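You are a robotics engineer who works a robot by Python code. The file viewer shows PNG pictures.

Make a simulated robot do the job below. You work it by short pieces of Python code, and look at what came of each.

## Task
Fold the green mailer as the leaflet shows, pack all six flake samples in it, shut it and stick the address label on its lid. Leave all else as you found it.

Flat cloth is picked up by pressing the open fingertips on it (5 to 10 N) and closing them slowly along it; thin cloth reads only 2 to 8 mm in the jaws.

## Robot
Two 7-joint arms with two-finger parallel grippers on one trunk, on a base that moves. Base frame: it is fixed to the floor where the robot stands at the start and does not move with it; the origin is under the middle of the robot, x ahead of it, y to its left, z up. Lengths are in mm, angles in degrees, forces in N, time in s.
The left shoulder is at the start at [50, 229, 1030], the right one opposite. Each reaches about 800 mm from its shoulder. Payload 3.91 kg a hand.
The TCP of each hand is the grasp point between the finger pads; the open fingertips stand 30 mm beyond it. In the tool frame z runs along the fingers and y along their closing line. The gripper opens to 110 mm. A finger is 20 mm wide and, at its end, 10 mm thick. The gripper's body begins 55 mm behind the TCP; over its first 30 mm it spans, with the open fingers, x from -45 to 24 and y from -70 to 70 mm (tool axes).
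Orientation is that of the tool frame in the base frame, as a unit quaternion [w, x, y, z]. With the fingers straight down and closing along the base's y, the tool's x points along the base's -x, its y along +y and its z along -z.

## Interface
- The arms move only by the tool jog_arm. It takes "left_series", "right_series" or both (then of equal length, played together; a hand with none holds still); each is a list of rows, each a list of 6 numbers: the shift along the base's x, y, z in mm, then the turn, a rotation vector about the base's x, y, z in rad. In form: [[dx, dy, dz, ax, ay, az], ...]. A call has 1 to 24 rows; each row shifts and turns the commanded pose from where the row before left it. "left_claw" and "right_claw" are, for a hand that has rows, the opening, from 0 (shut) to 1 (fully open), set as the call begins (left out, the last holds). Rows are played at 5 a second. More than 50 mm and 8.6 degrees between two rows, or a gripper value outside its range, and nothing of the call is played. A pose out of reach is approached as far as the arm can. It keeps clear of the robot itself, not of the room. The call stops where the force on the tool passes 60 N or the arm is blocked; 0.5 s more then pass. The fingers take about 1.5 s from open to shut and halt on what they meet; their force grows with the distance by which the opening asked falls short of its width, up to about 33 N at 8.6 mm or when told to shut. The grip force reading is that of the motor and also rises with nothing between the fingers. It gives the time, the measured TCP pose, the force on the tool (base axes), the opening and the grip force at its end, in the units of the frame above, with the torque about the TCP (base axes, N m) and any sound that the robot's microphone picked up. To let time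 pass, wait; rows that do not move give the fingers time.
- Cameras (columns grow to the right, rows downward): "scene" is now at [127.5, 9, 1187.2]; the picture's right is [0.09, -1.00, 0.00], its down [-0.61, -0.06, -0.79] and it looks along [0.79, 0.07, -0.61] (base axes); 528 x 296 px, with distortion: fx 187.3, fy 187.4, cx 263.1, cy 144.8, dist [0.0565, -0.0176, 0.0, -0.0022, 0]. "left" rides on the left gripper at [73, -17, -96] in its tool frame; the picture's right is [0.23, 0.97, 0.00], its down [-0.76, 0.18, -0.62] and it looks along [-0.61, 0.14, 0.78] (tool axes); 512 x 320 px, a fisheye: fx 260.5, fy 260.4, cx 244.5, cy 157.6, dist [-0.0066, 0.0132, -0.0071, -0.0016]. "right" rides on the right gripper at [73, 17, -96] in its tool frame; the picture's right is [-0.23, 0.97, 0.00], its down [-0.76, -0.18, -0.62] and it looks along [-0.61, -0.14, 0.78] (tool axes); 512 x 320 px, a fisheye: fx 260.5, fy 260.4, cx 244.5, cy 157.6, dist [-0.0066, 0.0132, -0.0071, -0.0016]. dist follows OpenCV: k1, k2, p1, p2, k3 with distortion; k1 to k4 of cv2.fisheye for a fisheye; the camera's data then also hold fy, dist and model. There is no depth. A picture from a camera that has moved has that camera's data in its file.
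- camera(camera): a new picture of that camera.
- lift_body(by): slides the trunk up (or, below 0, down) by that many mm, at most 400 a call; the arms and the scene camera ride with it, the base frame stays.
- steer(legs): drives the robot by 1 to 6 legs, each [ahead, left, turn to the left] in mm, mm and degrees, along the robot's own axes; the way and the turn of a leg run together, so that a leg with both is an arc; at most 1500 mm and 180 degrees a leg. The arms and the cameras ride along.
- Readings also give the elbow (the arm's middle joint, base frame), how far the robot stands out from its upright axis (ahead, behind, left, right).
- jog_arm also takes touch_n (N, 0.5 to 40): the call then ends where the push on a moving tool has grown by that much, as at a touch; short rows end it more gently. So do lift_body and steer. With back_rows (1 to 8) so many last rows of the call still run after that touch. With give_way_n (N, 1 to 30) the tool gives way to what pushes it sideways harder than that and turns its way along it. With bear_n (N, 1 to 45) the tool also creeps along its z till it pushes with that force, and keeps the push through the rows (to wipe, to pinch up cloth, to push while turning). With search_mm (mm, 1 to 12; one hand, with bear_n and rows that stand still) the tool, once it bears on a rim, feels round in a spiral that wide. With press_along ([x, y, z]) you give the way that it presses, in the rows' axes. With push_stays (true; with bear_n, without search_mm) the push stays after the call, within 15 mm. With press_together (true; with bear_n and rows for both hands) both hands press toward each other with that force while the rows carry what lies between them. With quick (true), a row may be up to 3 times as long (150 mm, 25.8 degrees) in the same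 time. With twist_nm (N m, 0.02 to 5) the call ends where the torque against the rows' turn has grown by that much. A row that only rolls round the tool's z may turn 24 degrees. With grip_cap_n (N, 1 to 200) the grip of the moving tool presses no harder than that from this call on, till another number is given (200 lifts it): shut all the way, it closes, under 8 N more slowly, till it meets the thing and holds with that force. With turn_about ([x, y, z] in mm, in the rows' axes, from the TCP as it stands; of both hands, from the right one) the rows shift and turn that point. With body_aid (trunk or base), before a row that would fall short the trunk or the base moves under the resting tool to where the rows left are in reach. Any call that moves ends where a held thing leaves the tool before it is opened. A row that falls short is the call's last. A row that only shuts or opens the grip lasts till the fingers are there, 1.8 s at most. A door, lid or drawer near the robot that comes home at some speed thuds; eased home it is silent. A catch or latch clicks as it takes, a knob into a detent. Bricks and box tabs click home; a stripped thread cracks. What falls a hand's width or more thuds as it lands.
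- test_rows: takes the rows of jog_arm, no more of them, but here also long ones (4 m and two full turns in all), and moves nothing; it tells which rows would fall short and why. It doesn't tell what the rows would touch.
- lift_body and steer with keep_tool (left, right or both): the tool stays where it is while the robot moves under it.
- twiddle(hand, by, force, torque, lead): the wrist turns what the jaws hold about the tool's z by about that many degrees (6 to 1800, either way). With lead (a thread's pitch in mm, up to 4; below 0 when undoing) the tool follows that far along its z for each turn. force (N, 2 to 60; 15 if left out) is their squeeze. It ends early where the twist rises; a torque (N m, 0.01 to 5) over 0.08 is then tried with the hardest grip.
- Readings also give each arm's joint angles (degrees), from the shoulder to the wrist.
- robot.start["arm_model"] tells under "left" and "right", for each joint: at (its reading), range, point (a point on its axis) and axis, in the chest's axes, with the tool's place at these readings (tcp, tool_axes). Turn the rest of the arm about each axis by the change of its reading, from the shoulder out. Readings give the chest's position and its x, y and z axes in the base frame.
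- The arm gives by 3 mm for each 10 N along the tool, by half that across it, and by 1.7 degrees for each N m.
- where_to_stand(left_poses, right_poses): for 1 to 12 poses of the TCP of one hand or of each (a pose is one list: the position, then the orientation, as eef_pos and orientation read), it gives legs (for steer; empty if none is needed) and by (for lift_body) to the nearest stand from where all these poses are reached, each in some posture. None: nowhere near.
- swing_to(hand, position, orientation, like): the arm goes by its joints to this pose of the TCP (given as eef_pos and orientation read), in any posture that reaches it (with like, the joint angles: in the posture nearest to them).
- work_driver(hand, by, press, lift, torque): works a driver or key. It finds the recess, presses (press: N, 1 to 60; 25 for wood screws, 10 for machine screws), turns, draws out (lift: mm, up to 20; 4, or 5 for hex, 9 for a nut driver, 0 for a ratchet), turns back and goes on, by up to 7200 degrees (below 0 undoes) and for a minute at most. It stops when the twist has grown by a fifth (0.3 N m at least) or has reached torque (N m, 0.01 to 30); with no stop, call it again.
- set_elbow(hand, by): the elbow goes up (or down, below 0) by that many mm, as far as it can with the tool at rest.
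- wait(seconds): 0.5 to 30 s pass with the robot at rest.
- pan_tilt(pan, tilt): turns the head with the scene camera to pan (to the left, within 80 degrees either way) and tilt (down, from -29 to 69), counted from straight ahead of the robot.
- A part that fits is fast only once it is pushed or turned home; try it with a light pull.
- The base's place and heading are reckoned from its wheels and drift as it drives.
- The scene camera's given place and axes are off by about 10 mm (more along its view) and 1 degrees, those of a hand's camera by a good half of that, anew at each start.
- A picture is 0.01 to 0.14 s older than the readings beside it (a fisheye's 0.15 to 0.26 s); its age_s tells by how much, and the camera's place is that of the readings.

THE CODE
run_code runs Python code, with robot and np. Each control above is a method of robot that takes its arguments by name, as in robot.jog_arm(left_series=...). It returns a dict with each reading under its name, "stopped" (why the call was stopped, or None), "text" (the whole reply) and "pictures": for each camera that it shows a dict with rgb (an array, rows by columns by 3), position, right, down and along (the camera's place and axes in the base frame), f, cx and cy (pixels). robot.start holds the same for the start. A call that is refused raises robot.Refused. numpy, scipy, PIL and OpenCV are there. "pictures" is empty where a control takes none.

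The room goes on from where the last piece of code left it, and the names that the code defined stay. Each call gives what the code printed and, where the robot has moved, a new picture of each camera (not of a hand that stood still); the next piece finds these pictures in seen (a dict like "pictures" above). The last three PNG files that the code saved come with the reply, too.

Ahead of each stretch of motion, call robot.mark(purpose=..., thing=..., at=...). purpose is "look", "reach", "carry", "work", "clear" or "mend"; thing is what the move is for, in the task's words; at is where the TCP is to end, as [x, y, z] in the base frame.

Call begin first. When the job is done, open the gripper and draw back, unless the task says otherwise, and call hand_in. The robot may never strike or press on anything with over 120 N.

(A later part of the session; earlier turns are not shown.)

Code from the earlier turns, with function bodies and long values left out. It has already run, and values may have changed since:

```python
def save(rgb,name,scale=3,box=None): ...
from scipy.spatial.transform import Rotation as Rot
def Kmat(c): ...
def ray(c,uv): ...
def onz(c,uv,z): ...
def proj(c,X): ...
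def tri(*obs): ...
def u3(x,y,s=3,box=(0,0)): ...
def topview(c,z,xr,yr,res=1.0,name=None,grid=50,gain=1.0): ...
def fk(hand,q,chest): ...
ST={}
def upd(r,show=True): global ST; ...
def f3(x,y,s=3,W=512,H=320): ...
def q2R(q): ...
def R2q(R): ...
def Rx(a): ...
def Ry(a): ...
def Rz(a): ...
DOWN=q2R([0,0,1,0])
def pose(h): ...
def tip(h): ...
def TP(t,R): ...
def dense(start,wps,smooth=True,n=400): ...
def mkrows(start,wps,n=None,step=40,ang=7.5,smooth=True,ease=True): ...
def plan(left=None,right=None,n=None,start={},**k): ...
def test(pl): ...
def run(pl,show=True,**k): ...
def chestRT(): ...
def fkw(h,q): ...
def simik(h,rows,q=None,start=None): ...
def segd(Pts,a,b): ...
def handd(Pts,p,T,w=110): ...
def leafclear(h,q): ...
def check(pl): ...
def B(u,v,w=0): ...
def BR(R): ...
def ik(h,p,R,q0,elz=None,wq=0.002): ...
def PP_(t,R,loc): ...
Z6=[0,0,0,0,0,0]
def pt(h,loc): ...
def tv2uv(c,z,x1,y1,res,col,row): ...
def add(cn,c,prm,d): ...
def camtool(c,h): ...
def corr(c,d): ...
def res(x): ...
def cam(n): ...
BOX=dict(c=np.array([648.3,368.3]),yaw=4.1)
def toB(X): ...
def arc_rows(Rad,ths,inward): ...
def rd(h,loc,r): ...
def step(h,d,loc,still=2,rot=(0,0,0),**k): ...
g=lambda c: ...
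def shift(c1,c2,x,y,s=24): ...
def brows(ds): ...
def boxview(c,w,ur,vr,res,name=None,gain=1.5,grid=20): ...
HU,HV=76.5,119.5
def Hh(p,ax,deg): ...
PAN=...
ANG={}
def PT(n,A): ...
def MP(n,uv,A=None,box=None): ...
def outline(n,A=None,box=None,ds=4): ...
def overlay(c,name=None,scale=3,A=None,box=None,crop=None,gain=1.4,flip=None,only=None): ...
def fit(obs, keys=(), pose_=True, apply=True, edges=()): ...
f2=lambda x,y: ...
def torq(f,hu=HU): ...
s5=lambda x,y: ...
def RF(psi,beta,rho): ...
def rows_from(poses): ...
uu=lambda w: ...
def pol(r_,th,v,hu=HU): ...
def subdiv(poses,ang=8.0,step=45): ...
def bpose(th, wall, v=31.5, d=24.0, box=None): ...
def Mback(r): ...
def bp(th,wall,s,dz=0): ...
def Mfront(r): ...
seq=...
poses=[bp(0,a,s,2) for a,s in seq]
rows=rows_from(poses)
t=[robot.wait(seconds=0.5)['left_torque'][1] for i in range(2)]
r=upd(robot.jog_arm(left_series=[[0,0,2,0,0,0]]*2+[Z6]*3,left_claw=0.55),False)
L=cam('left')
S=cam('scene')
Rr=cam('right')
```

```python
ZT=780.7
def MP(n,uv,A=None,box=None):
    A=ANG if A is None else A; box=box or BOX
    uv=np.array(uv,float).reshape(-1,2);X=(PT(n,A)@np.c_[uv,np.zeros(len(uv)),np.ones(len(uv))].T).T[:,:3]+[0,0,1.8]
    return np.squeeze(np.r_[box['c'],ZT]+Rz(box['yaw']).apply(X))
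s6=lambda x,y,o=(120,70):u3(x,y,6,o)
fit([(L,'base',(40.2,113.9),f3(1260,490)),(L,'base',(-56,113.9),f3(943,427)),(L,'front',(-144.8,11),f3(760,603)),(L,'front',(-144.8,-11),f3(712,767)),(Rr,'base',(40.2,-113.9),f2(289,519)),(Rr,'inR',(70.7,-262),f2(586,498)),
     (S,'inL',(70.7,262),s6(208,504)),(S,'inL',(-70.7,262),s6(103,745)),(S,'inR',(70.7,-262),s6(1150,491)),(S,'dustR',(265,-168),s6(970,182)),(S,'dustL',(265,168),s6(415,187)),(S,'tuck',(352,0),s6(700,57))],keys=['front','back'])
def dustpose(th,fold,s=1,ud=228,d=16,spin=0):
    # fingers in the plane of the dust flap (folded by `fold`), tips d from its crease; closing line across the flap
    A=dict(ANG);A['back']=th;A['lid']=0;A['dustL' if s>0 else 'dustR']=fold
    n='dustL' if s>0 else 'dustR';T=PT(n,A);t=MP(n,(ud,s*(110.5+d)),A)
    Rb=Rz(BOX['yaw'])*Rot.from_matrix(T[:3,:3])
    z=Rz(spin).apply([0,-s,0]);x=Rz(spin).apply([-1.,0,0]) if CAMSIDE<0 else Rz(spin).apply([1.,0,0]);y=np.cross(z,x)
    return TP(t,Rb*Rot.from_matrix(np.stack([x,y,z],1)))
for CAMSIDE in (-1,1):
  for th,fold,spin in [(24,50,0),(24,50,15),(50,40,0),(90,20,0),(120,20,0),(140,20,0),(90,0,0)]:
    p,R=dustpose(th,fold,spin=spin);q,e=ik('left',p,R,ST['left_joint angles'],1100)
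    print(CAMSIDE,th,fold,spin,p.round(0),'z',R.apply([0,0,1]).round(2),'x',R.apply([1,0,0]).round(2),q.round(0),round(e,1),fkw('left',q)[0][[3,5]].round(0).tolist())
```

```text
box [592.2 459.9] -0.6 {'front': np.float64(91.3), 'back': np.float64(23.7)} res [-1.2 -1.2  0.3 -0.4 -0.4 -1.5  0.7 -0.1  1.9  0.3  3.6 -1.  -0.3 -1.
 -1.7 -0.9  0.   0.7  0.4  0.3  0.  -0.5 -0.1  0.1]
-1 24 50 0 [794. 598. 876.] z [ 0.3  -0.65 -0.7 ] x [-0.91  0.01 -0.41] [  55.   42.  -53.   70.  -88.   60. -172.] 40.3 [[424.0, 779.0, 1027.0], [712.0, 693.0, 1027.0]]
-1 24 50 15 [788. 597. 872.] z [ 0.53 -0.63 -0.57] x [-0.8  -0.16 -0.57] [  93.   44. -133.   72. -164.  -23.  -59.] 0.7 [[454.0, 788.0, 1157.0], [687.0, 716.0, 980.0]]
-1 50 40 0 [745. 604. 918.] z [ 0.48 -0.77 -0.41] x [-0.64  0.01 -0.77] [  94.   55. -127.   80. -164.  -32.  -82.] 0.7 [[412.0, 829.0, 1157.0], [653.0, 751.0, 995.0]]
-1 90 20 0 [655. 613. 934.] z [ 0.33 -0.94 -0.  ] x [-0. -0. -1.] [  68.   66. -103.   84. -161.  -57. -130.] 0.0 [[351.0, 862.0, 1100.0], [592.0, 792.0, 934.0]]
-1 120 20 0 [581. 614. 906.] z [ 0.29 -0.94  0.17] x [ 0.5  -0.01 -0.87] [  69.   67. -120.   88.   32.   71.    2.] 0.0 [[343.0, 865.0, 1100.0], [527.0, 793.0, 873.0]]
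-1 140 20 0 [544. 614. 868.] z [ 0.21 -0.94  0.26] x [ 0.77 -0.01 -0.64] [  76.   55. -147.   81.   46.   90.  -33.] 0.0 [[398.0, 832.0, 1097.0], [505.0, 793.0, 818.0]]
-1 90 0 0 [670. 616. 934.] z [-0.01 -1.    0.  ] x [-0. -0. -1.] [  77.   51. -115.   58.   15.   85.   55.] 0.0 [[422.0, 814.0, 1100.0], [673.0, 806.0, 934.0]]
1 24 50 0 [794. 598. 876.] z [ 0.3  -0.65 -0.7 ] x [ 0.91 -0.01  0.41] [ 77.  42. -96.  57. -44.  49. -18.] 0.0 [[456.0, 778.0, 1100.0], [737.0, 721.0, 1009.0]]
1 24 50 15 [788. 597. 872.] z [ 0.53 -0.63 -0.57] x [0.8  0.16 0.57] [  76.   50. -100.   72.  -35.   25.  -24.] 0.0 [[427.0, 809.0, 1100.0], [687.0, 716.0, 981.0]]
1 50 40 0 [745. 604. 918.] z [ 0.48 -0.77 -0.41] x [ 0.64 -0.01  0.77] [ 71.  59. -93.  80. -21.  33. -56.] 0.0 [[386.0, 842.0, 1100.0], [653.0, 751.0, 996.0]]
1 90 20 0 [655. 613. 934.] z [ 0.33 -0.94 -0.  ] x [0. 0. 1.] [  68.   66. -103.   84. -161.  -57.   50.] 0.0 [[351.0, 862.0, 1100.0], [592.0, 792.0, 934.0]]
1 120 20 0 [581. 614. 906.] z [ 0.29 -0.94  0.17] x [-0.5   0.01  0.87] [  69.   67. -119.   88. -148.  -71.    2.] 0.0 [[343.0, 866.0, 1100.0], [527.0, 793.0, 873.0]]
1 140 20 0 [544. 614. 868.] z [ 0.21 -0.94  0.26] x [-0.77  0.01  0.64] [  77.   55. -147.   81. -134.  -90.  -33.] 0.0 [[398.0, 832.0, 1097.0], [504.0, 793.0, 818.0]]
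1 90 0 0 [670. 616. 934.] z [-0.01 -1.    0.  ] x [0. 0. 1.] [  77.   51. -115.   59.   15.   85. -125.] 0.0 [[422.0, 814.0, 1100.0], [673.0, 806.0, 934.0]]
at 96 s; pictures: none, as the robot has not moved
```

```python
def ROD(yaw,tilt,s=1): return BR(Rz(s*yaw)*Rx(-s*tilt)*Rz(s*90)*DOWN)
def rodtip(th,lam,phi,R,r=160,vt=138):
    z=Rz(-BOX['yaw']).apply(R.apply([0,0,1]));a=np.radians(th);l=np.radians(th+lam)
    h=np.array([HU+69.3*np.cos(a),0,1.8+69.3*np.sin(a)]);er=np.array([np.cos(l),0,np.sin(l)]);nb=np.array([np.sin(l),0,-np.cos(l)])
    g=np.arctan2(z@nb,-z[1]);ph=np.radians(phi)
    b=max((110.5+59.5*np.cos(ph)-vt)*np.tan(g)+14/np.cos(g)-59.5*np.sin(ph),12-(vt-110.5)*np.tan(ph))
    t=h+er*(r-69.3)+nb*b+np.array([0,vt,0]);return B(*t)
R_s=ROD(33,50)
t_s=rodtip(23.7,0,0,R_s,r=172,vt=146)+[0,0,-6];print(t_s,toB(t_s))
RHH=BR(Ry(-25)*DOWN)
lw=[TP(B(-72,40,100),RF(0,0,3)),TP(B(40,170,135),ROD(15,25)),TP(t_s-55*R_s.apply([0,0,1])+[0,0,4],R_s),TP(t_s,R_s)]
rw=[TP(B(0,-190,135),BR(Ry(-25)*Rz(10)*DOWN)),TP(B(-8,-60,95),RHH),TP(B(0,-40,14),RHH)]
pl=plan(left=lw,right=rw)
n=len(pl['left_series']);pr=plan(right=rw,n=n-4)['right_series'];pl['right_series']=[Z6]*4+pr
check(pl)
sw=[(23.7,0,0,33,50,172,146,-6),(28,2,3,32,52,170,143,0),(36,6,8,29,55,166,140,0),(46,10,14,25,56,162,138,0),(58,13,17,25,56,160,138,0),(70,14,18,25,56,160,138,0),(82,14,18,25,56,160,138,0),(94,15,18,25,56,160,138,0),(102,15,18,25,56,160,138,0),(105,15,18,25,56,160,138,0)]
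sposes=[TP(rodtip(th,lam,phi,ROD(y_,t_),r_,vt)+[0,0,dz],ROD(y_,t_)) for th,lam,phi,y_,t_,r_,vt,dz in sw]
o=simik('left',pl['left_series']+rows_from(sposes))
for q,e in o[n-1:]: print(q.round(0),round(e,3),fkw('left',q)[0][[3,5]].round(0).tolist(),toB(fkw('left',q)[1]).round(0))
```

```text
[847.89914106 603.10037127 799.96558906] [254.04144358 146.          19.26558906]
left q_end [ 66.  29. -80.  27. -43.  54. -87.] maxerr 0.001 elbow [ 477.  716. 1045.] leaflet clear (arm,hand) [385 311]
right q_end [ 58.   5. -88.  96.  33. -92.  89.] maxerr 0.0 elbow [479. 121. 994.] leaflet clear (arm,hand) [75 65]
15 rows: every row is in reach
[ 66.  29. -80.  27. -43.  54. -87.] 0.0 [[477.0, 716.0, 1045.0], [758.0, 745.0, 941.0]] [242. 165.  39.]
[ 67.  34. -80.  36. -43.  53. -84.] 0.0 [[467.0, 741.0, 1053.0], [752.0, 748.0, 960.0]] [236. 163.  62.]
[ 67.  41. -80.  48. -43.  53. -82.] 0.001 [[449.0, 772.0, 1065.0], [739.0, 756.0, 985.0]] [219. 162.  95.]
[ 69.  48. -80.  60. -43.  54. -79.] 0.0 [[427.0, 803.0, 1081.0], [718.0, 762.0, 1017.0]] [189. 161. 130.]
[ 71.  57. -81.  75. -45.  49. -72.] 0.0 [[394.0, 836.0, 1098.0], [680.0, 762.0, 1044.0]] [151. 161. 157.]
[ 71.  65. -82.  87. -46.  46. -68.] 0.0 [[361.0, 859.0, 1111.0], [641.0, 763.0, 1060.0]] [112. 161. 173.]
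[ 70.  72. -82.  97. -47.  43. -66.] 0.0 [[329.0, 875.0, 1121.0], [603.0, 763.0, 1065.0]] [ 74. 161. 178.]
[ 69.  78. -83. 106. -47.  40. -66.] 0.0 [[297.0, 886.0, 1129.0], [564.0, 764.0, 1062.0]] [ 35. 161. 174.]
[ 67.  82. -84. 110. -47.  38. -68.] 0.0 [[281.0, 890.0, 1133.0], [542.0, 764.0, 1056.0]] [ 13. 161. 169.]
[ 66.  83. -84. 111. -46.  37. -69.] 0.0 [[275.0, 891.0, 1135.0], [534.0, 764.0, 1053.0]] [  5. 160. 166.]
at 96 s; pictures: scene
```

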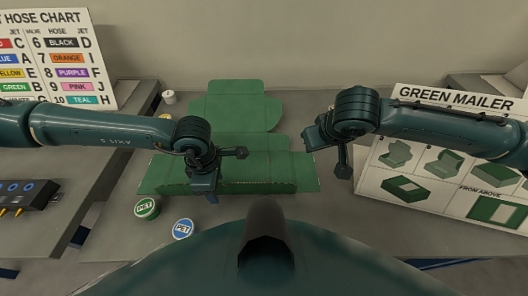

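```python
def cyl(c,r=30,z0=781,z1=820):
    a=np.linspace(0,2*np.pi,24,endpoint=False)
    return np.array([[c[0]+rr*np.cos(t),c[1]+rr*np.sin(t),z] for t in a for rr,z in ((r,z1),(r/2,z1),(r,z1-10),(r*.8,z0))])
YEL=cyl([798,717])
for yw,ti,r_,vt in [(33,50,172,146),(35,40,158,155),(38,42,160,154),(40,38,160,156),(40,44,165,154)]:
    R_=ROD(yw,ti);t=rodtip(23.7,0,0,R_,r_,vt)+[0,0,-2];p,_=TP(t,R_);q,e=ik('left',p,R_,[66,29,-80,40,-43,54,-87],1050)
    print(yw,ti,r_,vt,toB(t).round(0),q.round(0),round(e,1),'tub',round(handd(YEL,p,R_.as_matrix(),0)),round(handd(YEL,p-45*R_.apply([0,0,1]),R_.as_matrix(),0)))
```

```text
33 50 172 146 [254. 146.  23.] [ 67.  30. -84.  28. -40.  53. -86.] 0.0 tub 4 33
35 40 158 155 [242. 155.  17.] [ 66.  33. -76.  39. -65.  53. -68.] 0.0 tub 14 36
38 42 160 154 [244. 154.  16.] [ 65.  35. -78.  42. -62.  48. -65.] 0.0 tub 10 35
40 38 160 156 [245. 156.  13.] [ 66.  34. -77.  42. -71.  50. -58.] 0.0 tub 13 37
40 44 165 154 [248. 154.  19.] [ 65.  36. -79.  43. -60.  46. -65.] 0.0 tub 10 36
at 96 s; pictures: none, as the robot has not moved
```

```python
R_s=ROD(35,40);t_s=rodtip(23.7,0,0,R_s,158,155)+[0,0,-1]
lw=[TP(B(-72,38,92),RF(0,0,3)),TP(B(50,150,130),ROD(15,22)),TP(t_s-62*R_s.apply([0,0,1])+[0,4,0],R_s)]
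pl=plan(left=lw,n=14);pl['right_series']=[Z6]*4+plan(right=rw,n=10)['right_series']
check(pl)
robot.mark(purpose="reach",thing="green mailer (left hand: under the lid's dust flap; right hand: floor)",at=TP(t_s,R_s)[0].round().tolist())
run({k:v[:3] for k,v in pl.items()},show=False) if False else None
r=upd(robot.jog_arm(left_series=pl['left_series'][:3],right_series=pl['right_series'][:3],right_claw=0.72),False)
r=upd(robot.jog_arm(left_series=pl['left_series'][3:],right_series=pl['right_series'][3:],left_claw=0.0))
L=cam('left');S=cam('scene');Rr=cam('right')
overlay(S,'a.png',5,crop=(100,40,350,230));overlay(L,'b.png',2);
```

```text
left q_end [ 73.  45. -87.  53. -58.  52. -64.] maxerr 0.0 elbow [ 443.  790. 1090.] leaflet clear (arm,hand) [384 310]
right q_end [ 58.   5. -88.  96.  33. -92.  89.] maxerr 0.0 elbow [478. 121. 994.] leaflet clear (arm,hand) [75 65]
14 rows: every row is in reach
t 100.0 stopped None
  left [801.7, 664.9, 870.7] [0.163, 0.831, -0.439, 0.3] F [1.2, 0.2, 0.3] w 0.1 g 26.1 q [72.4, 44.9, -85.9, 52.8, -58.1, 52.7, -63.9] el [443.2, 788.9, 1094.3]
  right [580.2, 419.9, 824.2] [0.217, 0.004, 0.976, -0.002] F [0.1, -0.1, 0.2] w 78.8 g 0.0 q [58.5, 4.9, -88.7, 95.8, 33.6, -91.6, 89.3] el [482.1, 118.3, 995.1]
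  base [168.8, 360.7, -0.6] chest [167.7, 357.0, 1160.0]
  >> left joints allow a turn about the tool's z of: [110.0, -260.0]
  >> right joints allow a turn about the tool's z of: [120.0, -290.0]
at 100 s; pictures: scene, right, left, a.png, b.png
```

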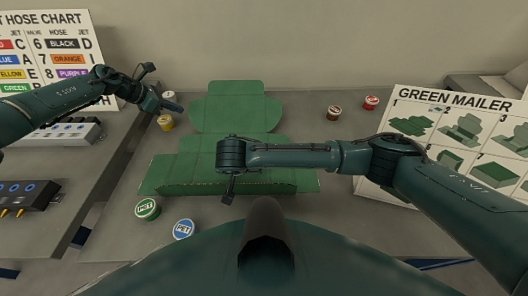

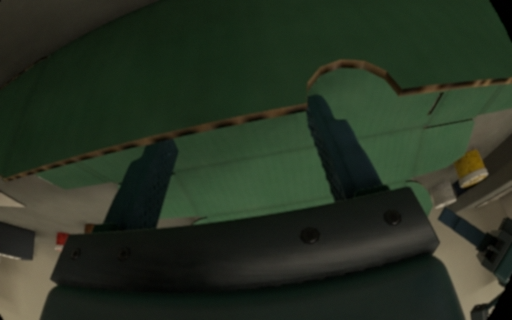

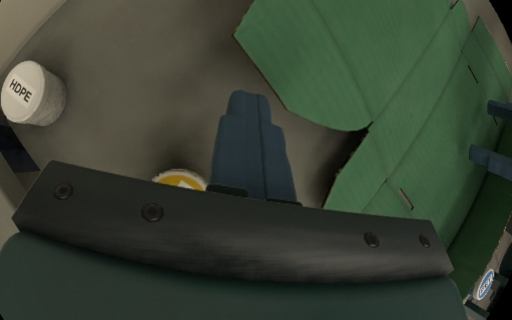

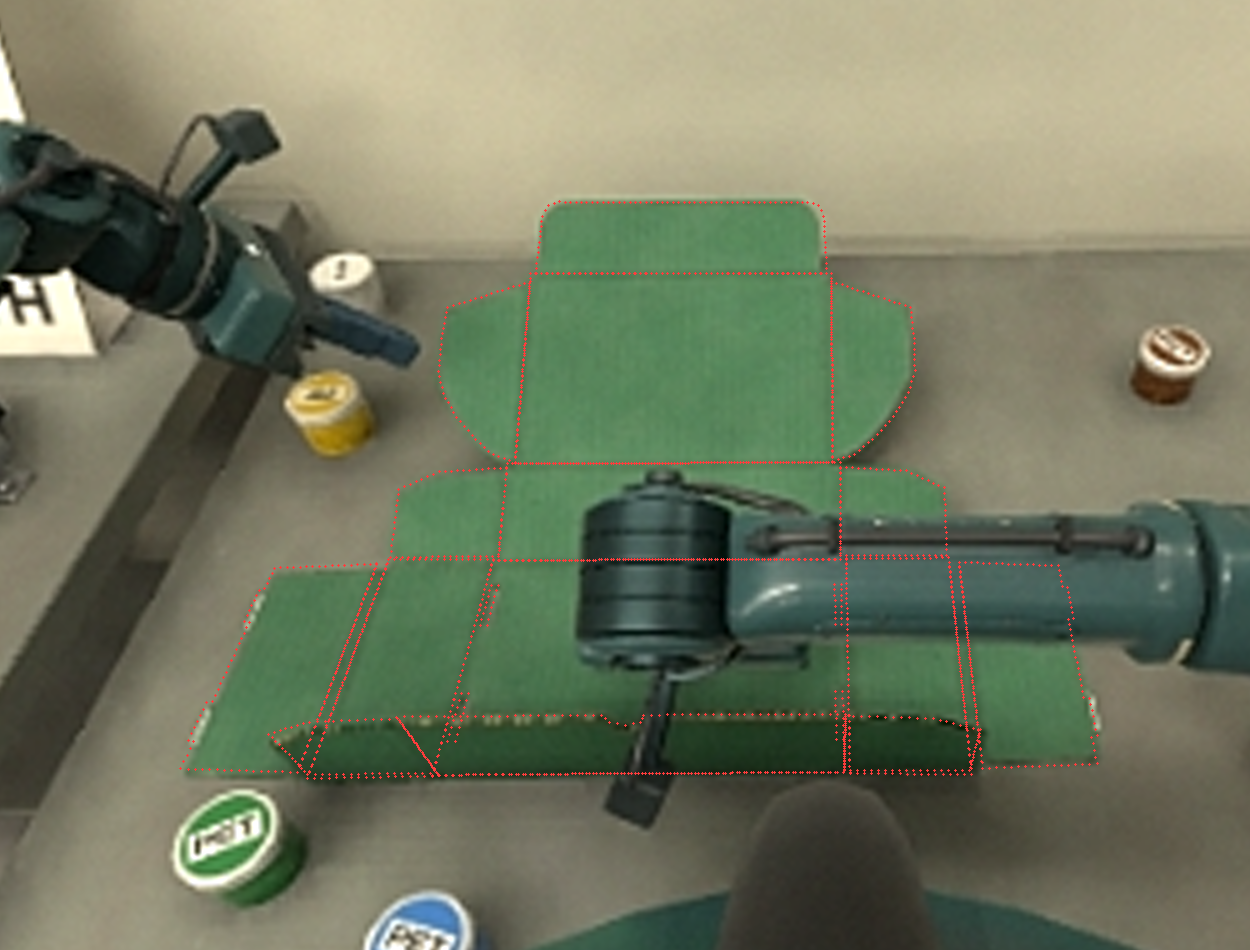

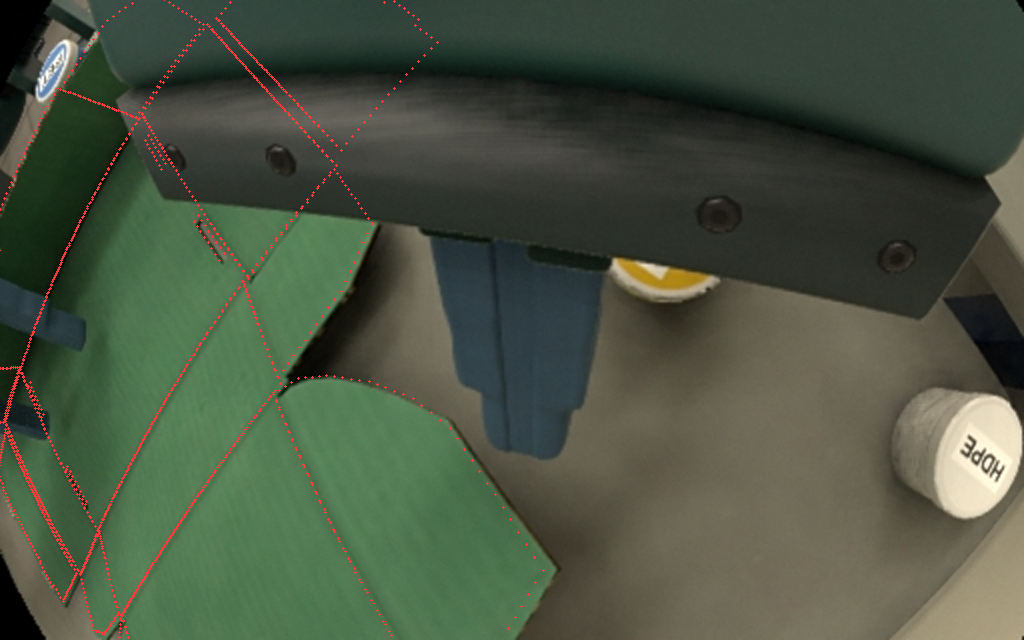

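```python
PAN['dustL']=PAN['dustL'][:3]+([(146.5,110.5),(152,126),(163,139),(180,153),(198,164),(213,170),(268,170),(286,110.5)],)
PAN['dustR']=PAN['dustR'][:3]+([(a,-b) for a,b in PAN['dustL'][3]],)
def hold(h,F,pre=0):
    rows=([[0,0,-pre,0,0,0]] if pre else [])+[[0,0,-2.5,0,0,0]]*8
    r=upd(robot.jog_arm(**{h+'_series':rows},touch_n=4),False);rd(h,[0,0,30],r)
    r=upd(robot.jog_arm(**{h+'_series':[Z6]*3},bear_n=F,press_along=[0,0,-1],push_stays=True),False);rd(h,[0,0,30],r);print(ST[h+'_force'],ST[h+'_torque'])
robot.mark(purpose="work",thing="green mailer (hold the floor down)",at=TP(B(0,-40,6),RHH)[0].round().tolist())
hold('right',22)
sw=[(23.7,0,0,35,40,158,155,-1),(27,1,2,34,43,158,152,0),(33,5,7,32,48,158,146,0),(42,9,13,28,53,160,140,0),(53,12,16,25,56,160,138,0),(65,14,18,25,56,160,138,0),(77,14,18,25,56,160,138,0),(89,15,18,25,56,160,138,0),(99,15,18,25,56,160,138,0),(105,15,18,25,56,160,138,0)]
sposes=[TP(rodtip(th,lam,phi,ROD(y_,t_),r_,vt)+[0,0,dz],ROD(y_,t_)) for th,lam,phi,y_,t_,r_,vt,dz in sw]
robot.mark(purpose="work",thing="green mailer (fold the back wall up)",at=sposes[-1][0].round().tolist())
rin=plan(left=[sposes[0]],n=4)['left_series']
r=upd(robot.jog_arm(left_series=rin+rows_from(sposes[:5])),False);rd('left',[0,0,30],r)
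L=cam('left');S=cam('scene')
ANG.update(back=53,lid=12,dustL=16)
overlay(S,'a.png',5,crop=(100,20,350,230));overlay(L,'b.png',2);
```

```text
right pt [ -0.9  -39.32   6.63] F(box) [-0.7  0.6  0.3] stop
right pt [ -0.82 -39.05   6.26] F(box) [-1.5 -3.5 14.8] 
[-1.8, -5.6, 24.0] [-0.12, -0.03, 0.03]
left pt [175.87 134.66 126.24] F(box) [-1.3  3.1 -2.8]
at 104 s; pictures: scene, right, left, a.png, b.png
```

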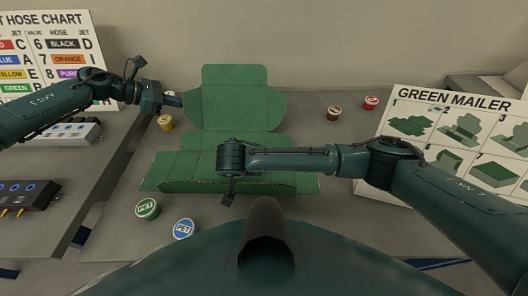

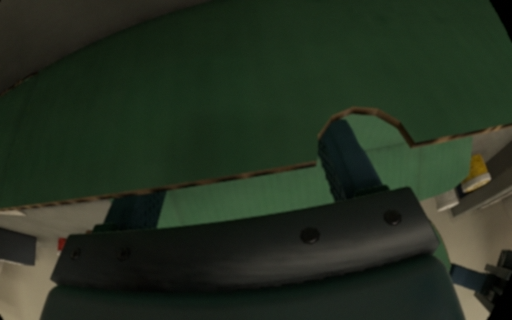

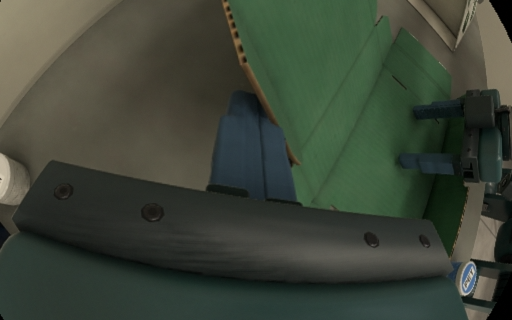

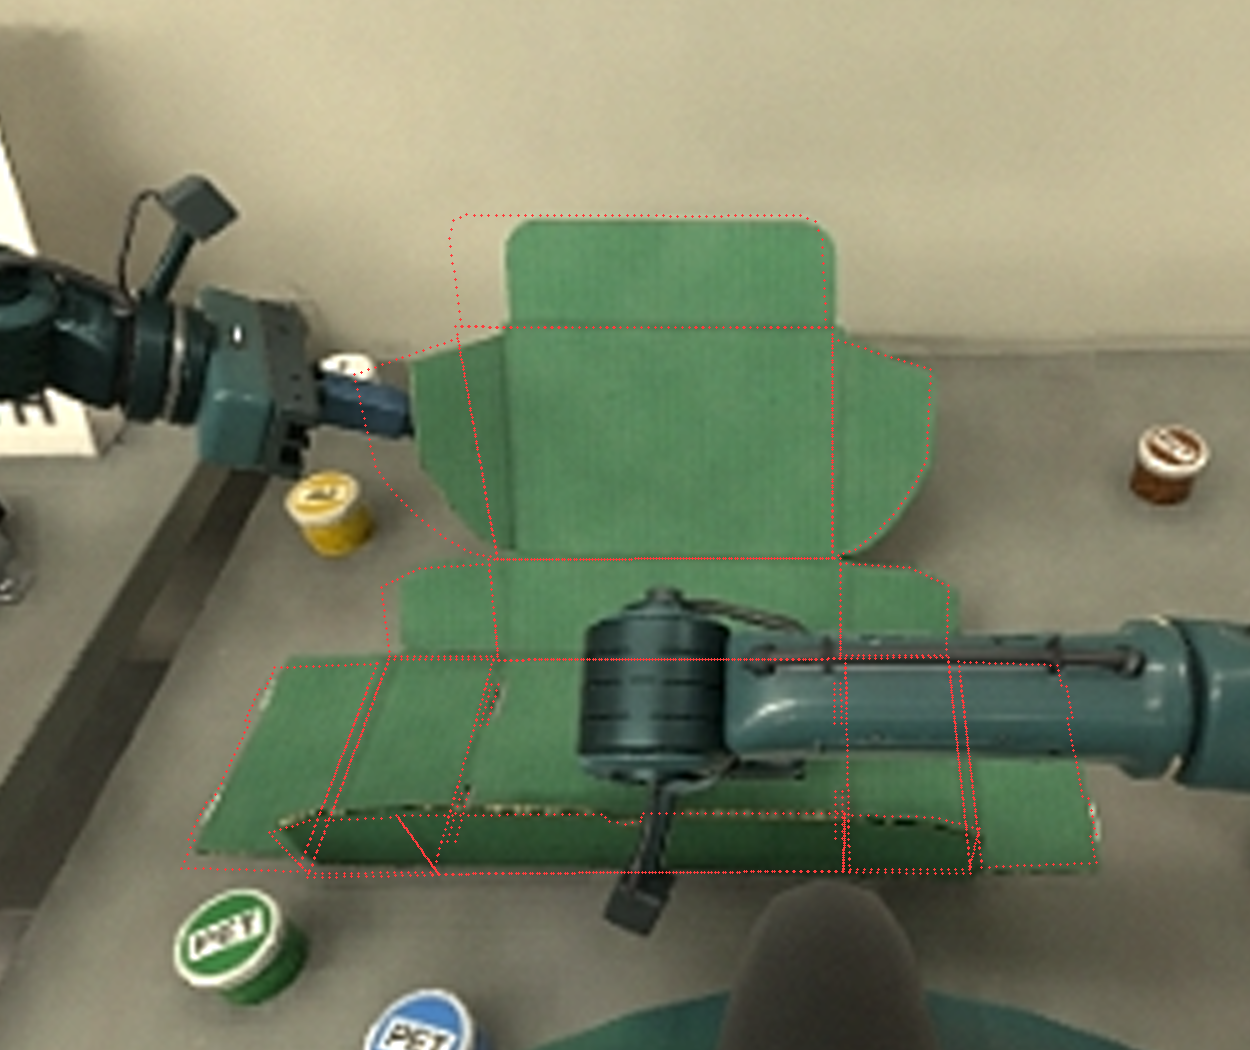

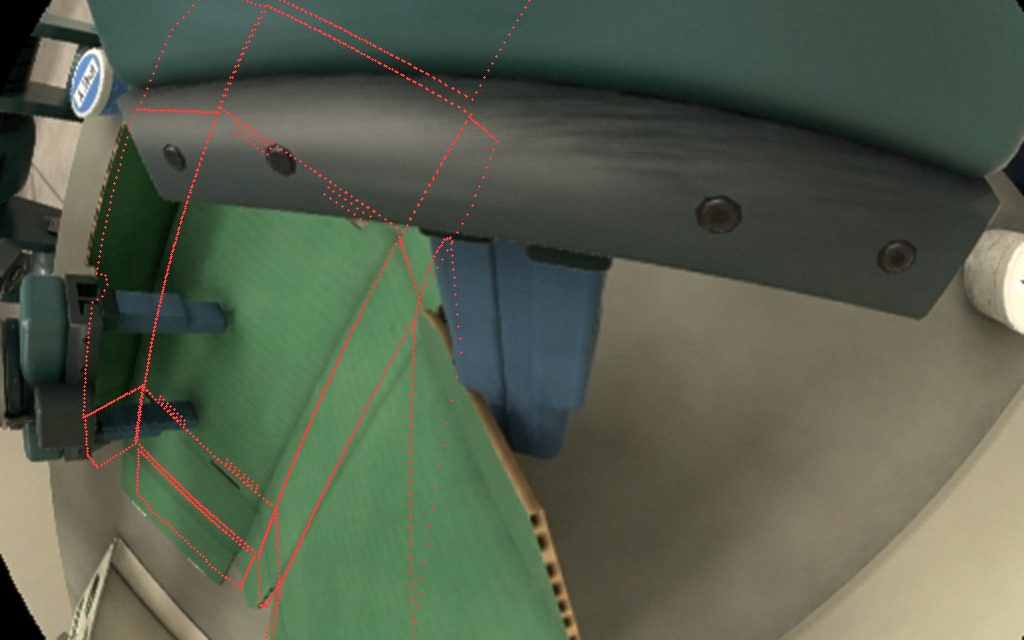

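```python
s5=lambda x,y,o=(100,20):u3(x,y,5,o)
fit([(S,'dustL',(268,170),s5(411,362)),(S,'dustL',(213,170),s5(421,465)),(S,'lid',(292.5,107),s5(509,328)),(S,'dustR',(268,-170),s5(934,370)),(S,'inL',(70.7,262),s5(288,657)),(S,'inL',(-70.7,262),s5(196,850)),(S,'inR',(-70.7,-262),s5(1101,868)),
 (S,'lid',(145.8,110.5),s5(513,550)),(S,'lid',(145.8,-110.5),s5(840,556)),(L,'dustL',(268,170),f2(538,512)),(L,'dustL',(213,170),f2(468,390)),(L,'base',(40.2,-113.9),f2(225,475)),(L,'inR',(70.7,-262),f2(222,584))],keys=['back','lid','dustL'])
overlay(S,'a.png',5,crop=(100,20,350,230));overlay(L,'b.png',2);
p,R=pose('left')
E=MP('dustL',[(u_,170) for u_ in (213,228,240,255,268)]);print(R.inv().apply(E-p).round(1))
```

```text
box [592.6 455.9] -3.0 {'back': np.float64(24.3), 'lid': np.float64(24.8), 'dustL': np.float64(56.0)} res [ 6.1  1.2  5.1 -1.4  3.5  2.1  1.1  3.3  0.7 -0.6 -0.8 -0.2 -0.1  2.3
  3.4  1.4  1.1  2.  -0.5 -6.4  0.6 10.5 -5.2  0.2 -4.1  0.1]
[[-15.5  21.6  30. ]
 [ -3.7  12.8  27.3]
 [  5.8   5.8  25.1]
 [ 17.7  -2.9  22.4]
 [ 28.  -10.5  20. ]]
at 104 s; pictures: a.png, b.png
```

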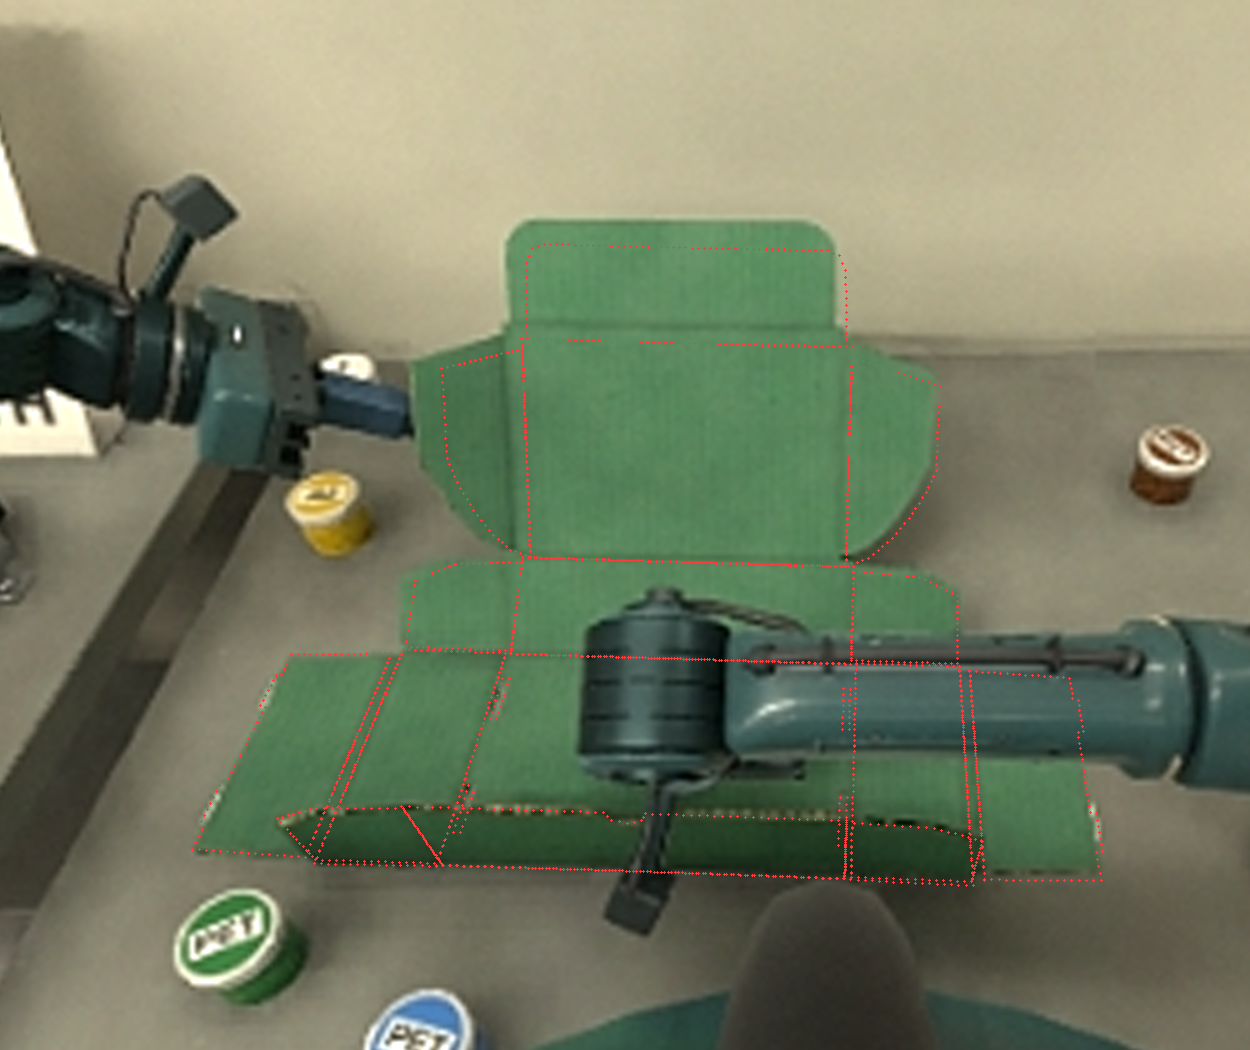

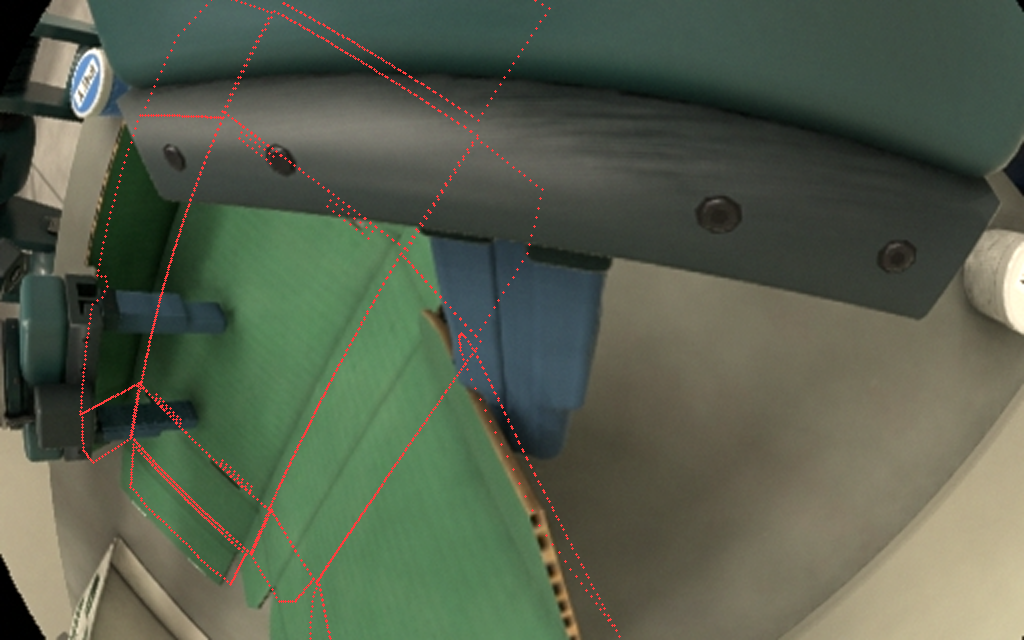

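```python
save(np.clip(L['rgb'][::-1,::-1]*1.6,0,255),'a.png',5,(30,90,310,320))
ANG.update(back=45,lid=5,dustL=45)
fit([(S,'dustL',(268,170),s5(411,362)),(S,'dustL',(213,170),s5(421,465)),(S,'lid',(292.5,107),s5(509,328)),(S,'dustR',(268,-170),s5(934,370)),(S,'inL',(70.7,262),s5(288,657)),(S,'inL',(-70.7,262),s5(196,850)),(S,'inR',(-70.7,-262),s5(1101,868)),
 (S,'lid',(145.8,110.5),s5(513,550)),(S,'lid',(145.8,-110.5),s5(840,556)),(S,'tuck',(352,0),s5(670,220)),(L,'dustL',(268,170),f2(538,512)),(L,'dustL',(213,170),f2(468,390)),(L,'base',(40.2,-113.9),f2(225,475)),(L,'lid',(145.8,-112),f2(273,588))],keys=['back','lid','dustL'])
overlay(L,'b.png',2);
```

```text
box [590.  449.5] -3.6 {'back': np.float64(41.4), 'lid': np.float64(7.9), 'dustL': np.float64(36.9)} res [ 3.1 -0.9  2.1 -3.2  4.  -0.3  4.5  1.8  2.9 -0.7  1.3 -0.4  2.2  4.2
  3.6  0.7  3.4  1.8  4.8  2.6 -1.6 -8.6  1.8 15.  -2.7 -1.  -6.3  0.5]
at 104 s; pictures: a.png, b.png
```

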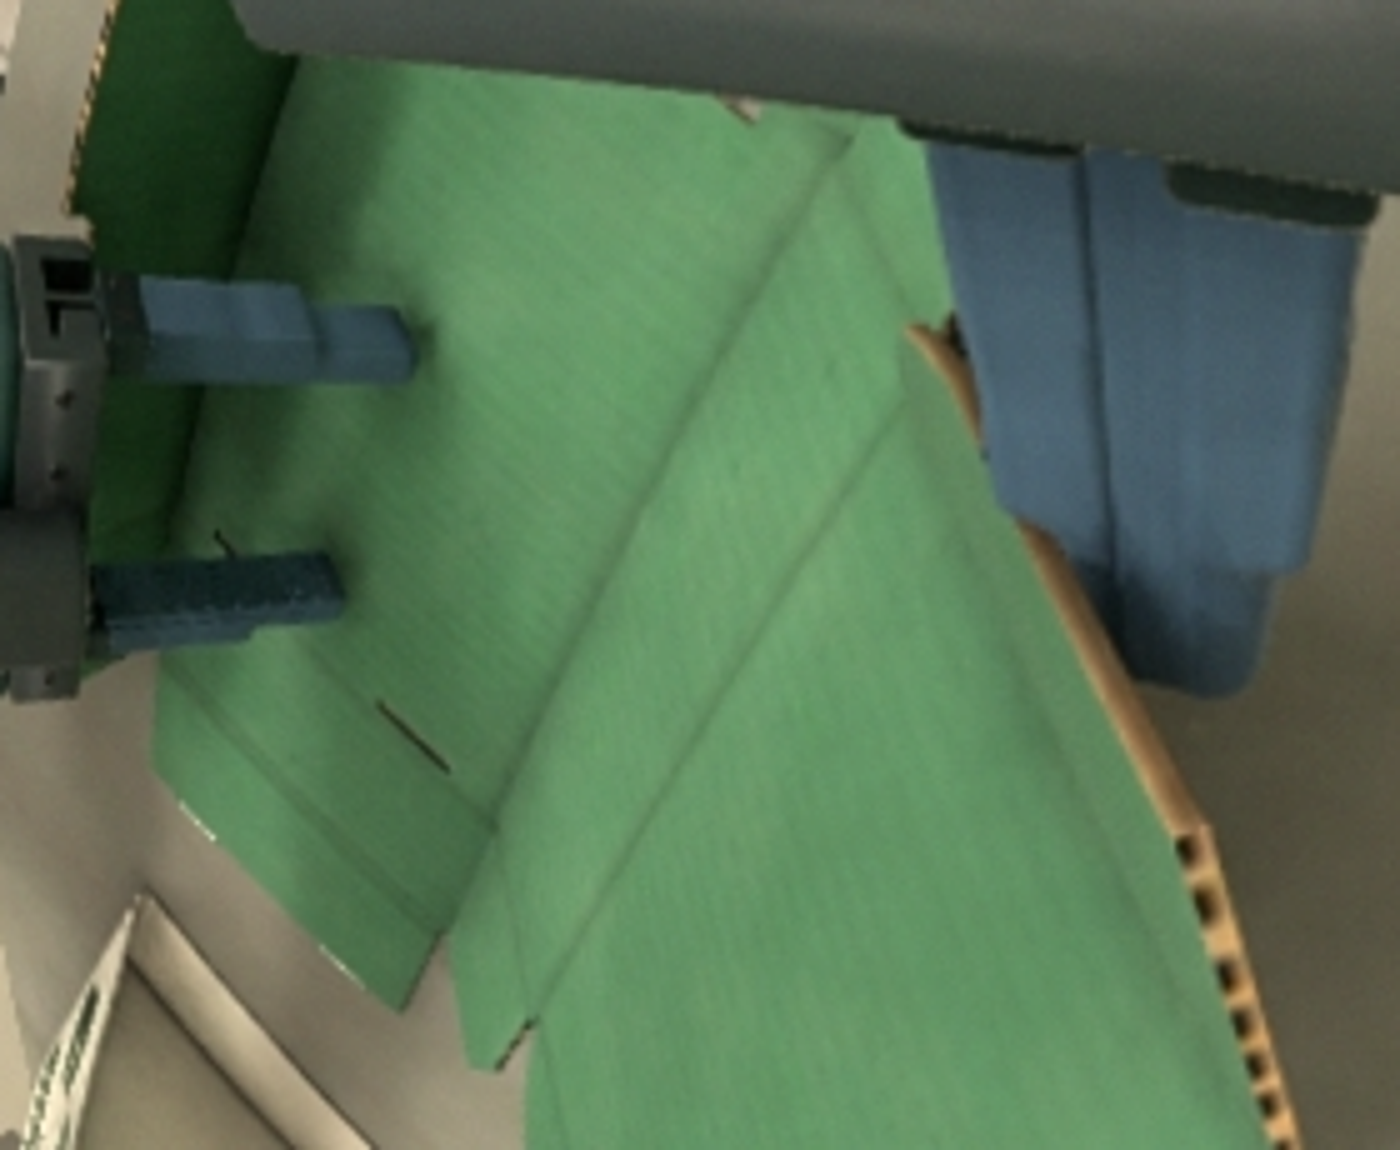

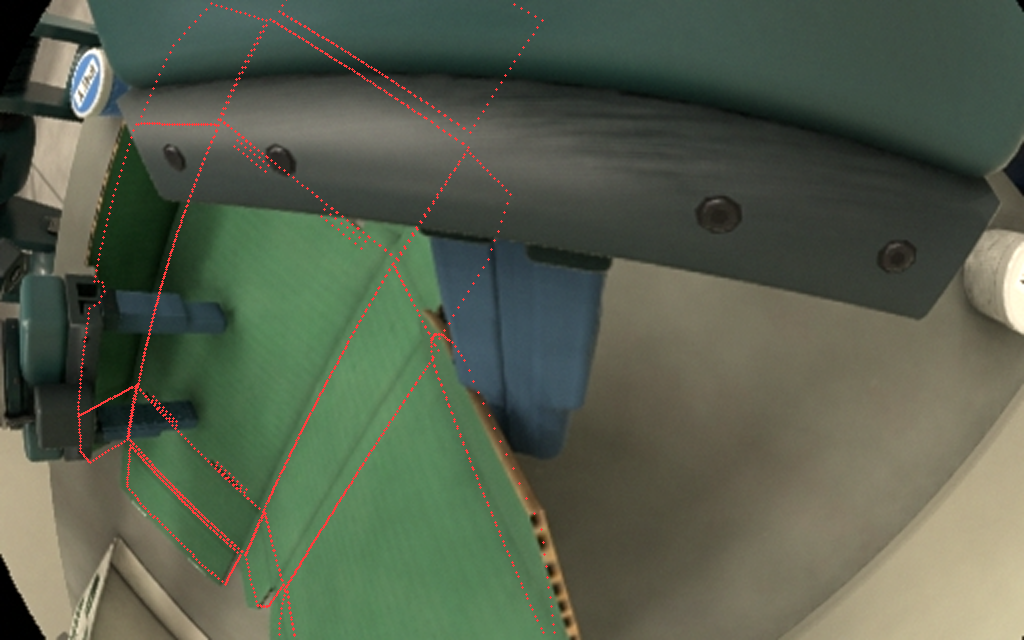

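```python
z5=lambda x,y,o=(30,90),s=5:(511-u3(x,y,s,o)[0],319-u3(x,y,s,o)[1])
fit([(S,'dustL',(268,170),s5(411,362)),(S,'dustL',(213,170),s5(421,465)),(S,'lid',(292.5,107),s5(509,328)),(S,'dustR',(268,-170),s5(934,370)),(S,'inL',(70.7,262),s5(288,657)),(S,'inL',(-70.7,262),s5(196,850)),(S,'inR',(-70.7,-262),s5(1101,868)),
 (S,'lid',(145.8,110.5),s5(513,550)),(S,'lid',(145.8,-110.5),s5(840,556)),(S,'tuck',(352,0),s5(670,220)),(L,'dustL',(268,170),z5(1190,830)),(L,'base',(40.2,-113.9),z5(414,738)),(L,'lid',(145.8,-112),z5(536,1020)),(L,'lid',(145.8,110.5),z5(903,400)),(L,'base',(76.5,116),z5(838,165)),(L,'inR',(70.7,-262),z5(402,1010))],keys=['back','lid','dustL'])
overlay(L,'b.png',2);overlay(S,'a.png',5,crop=(100,20,350,230))
p,R=pose('left')
E=MP('dustL',[(u_,170) for u_ in (213,228,240,255,268)]);print(R.inv().apply(E-p).round(1),toB(E).round(0),toB(tip('left')))
```

```text
box [589.6 455.5] -2.9 {'back': np.float64(48.3), 'lid': np.float64(-1.7), 'dustL': np.float64(39.3)} res [-0.1 -1.3 -1.3 -3.4  0.9 -0.2  1.9  1.3  0.4  0.2 -1.2  0.9  0.3  3.2
  0.3  1.1  1.1  1.7  1.9  2.5  0.3  0.6 -3.7  1.1 -1.7  2.4  0.5  0.2
 -0.4 -2.3 -3.8  0.7]
[[-11.7  23.3   9.2]
 [ -0.1  14.1   6.9]
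 [  9.2   6.8   5.1]
 [ 20.8  -2.4   2.8]
 [ 30.9 -10.4   0.7]] [[141. 157. 128.]
 [152. 157. 139.]
 [160. 157. 148.]
 [170. 157. 159.]
 [179. 157. 168.]] [172.83693599 146.07908039 126.24283753]
at 104 s; pictures: b.png, a.png
```

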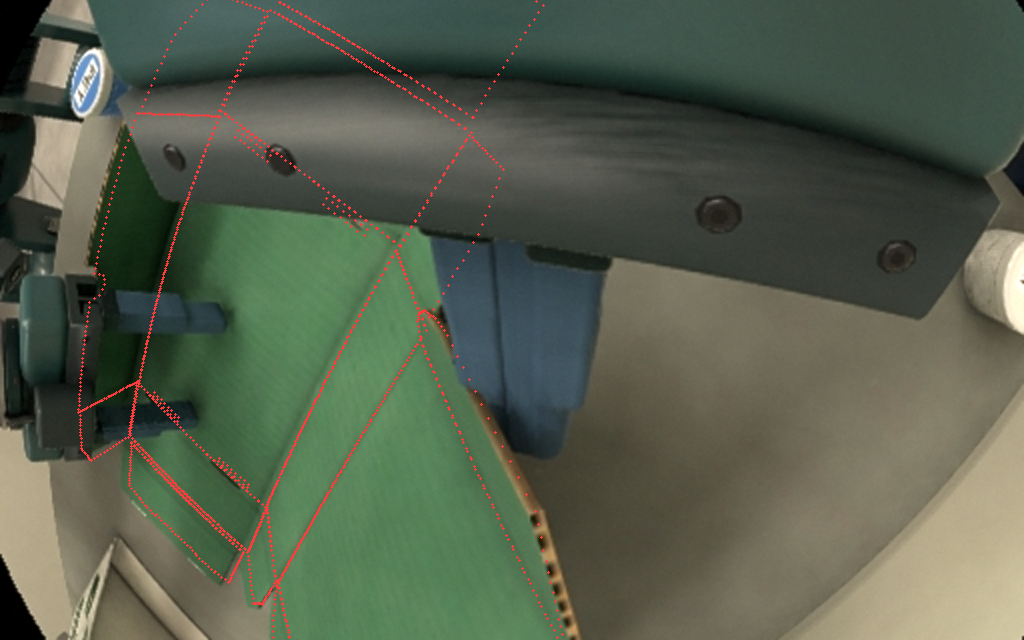

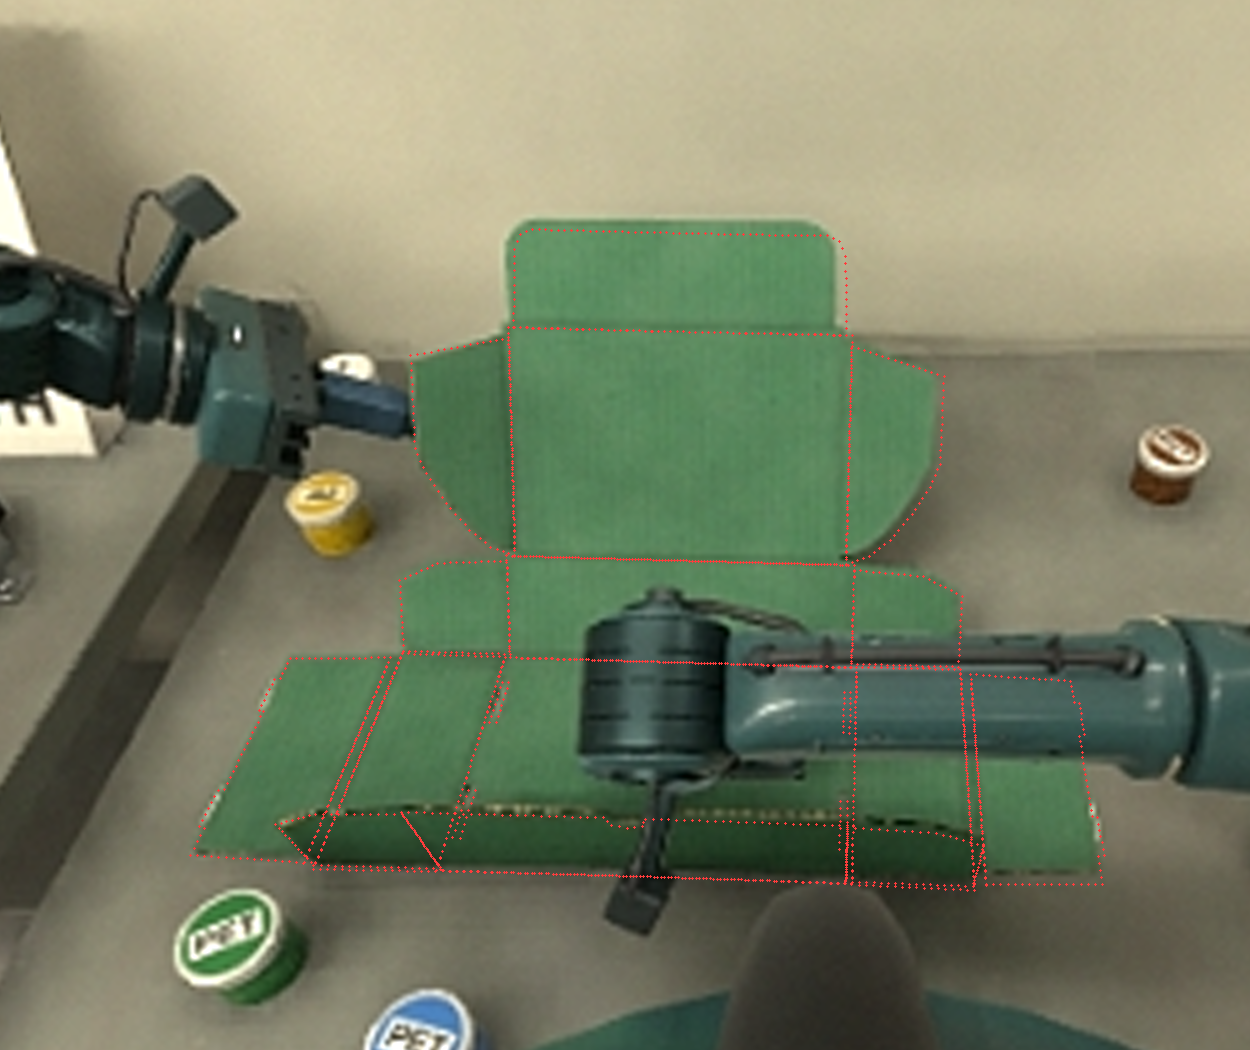

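```python
CP=np.array([5,10,5.]);p,R=pose('left');c0=toB(p+R.apply(CP));r0=np.hypot(c0[0]-HU,c0[2]-1.8);a0=np.degrees(np.arctan2(c0[2]-1.8,c0[0]-HU));print(c0,r0,a0)
def polb(r_,a,v): return B(HU+r_*np.cos(np.radians(a)),v,1.8+r_*np.sin(np.radians(a)))
cposes=[PP_(polb(r0+dr,a0+da,c0[1]+dv),R,CP) for da,dr,dv in [(0,0,0),(3,-2,5),(11,-3,7),(21,-3,7),(31,-3,7)]]
r=upd(robot.jog_arm(left_series=rows_from(cposes)+[Z6]*2),False);f=rd('left',CP,r)
if np.linalg.norm(f)<5:
    cposes=[PP_(polb(r0+dr,a0+da,c0[1]+dv),R,CP) for da,dr,dv in [(31,-3,7),(38,-3,7),(47,-3,6),(55,-3,5),(59,-3,5)]]
    r=upd(robot.jog_arm(left_series=rows_from(cposes)+[Z6]*2),False);f=rd('left',CP,r)
L=cam('left');S=cam('scene')
ANG.update(back=105,lid=12,dustL=16)
overlay(S,'a.png',4,crop=(60,0,380,230));overlay(L,'b.png',2);
```

```text
[155.79263263 157.24007211 144.54376611] 163.28840850163203 60.94829746486917
left pt [ 71.98 167.2  163.73] F(box) [0.6 0.8 1.4] 
left pt [ -1.93 166.12 144.72] F(box) [1.8 0.9 0.2]
at 107 s; pictures: scene, left, a.png, b.png
```

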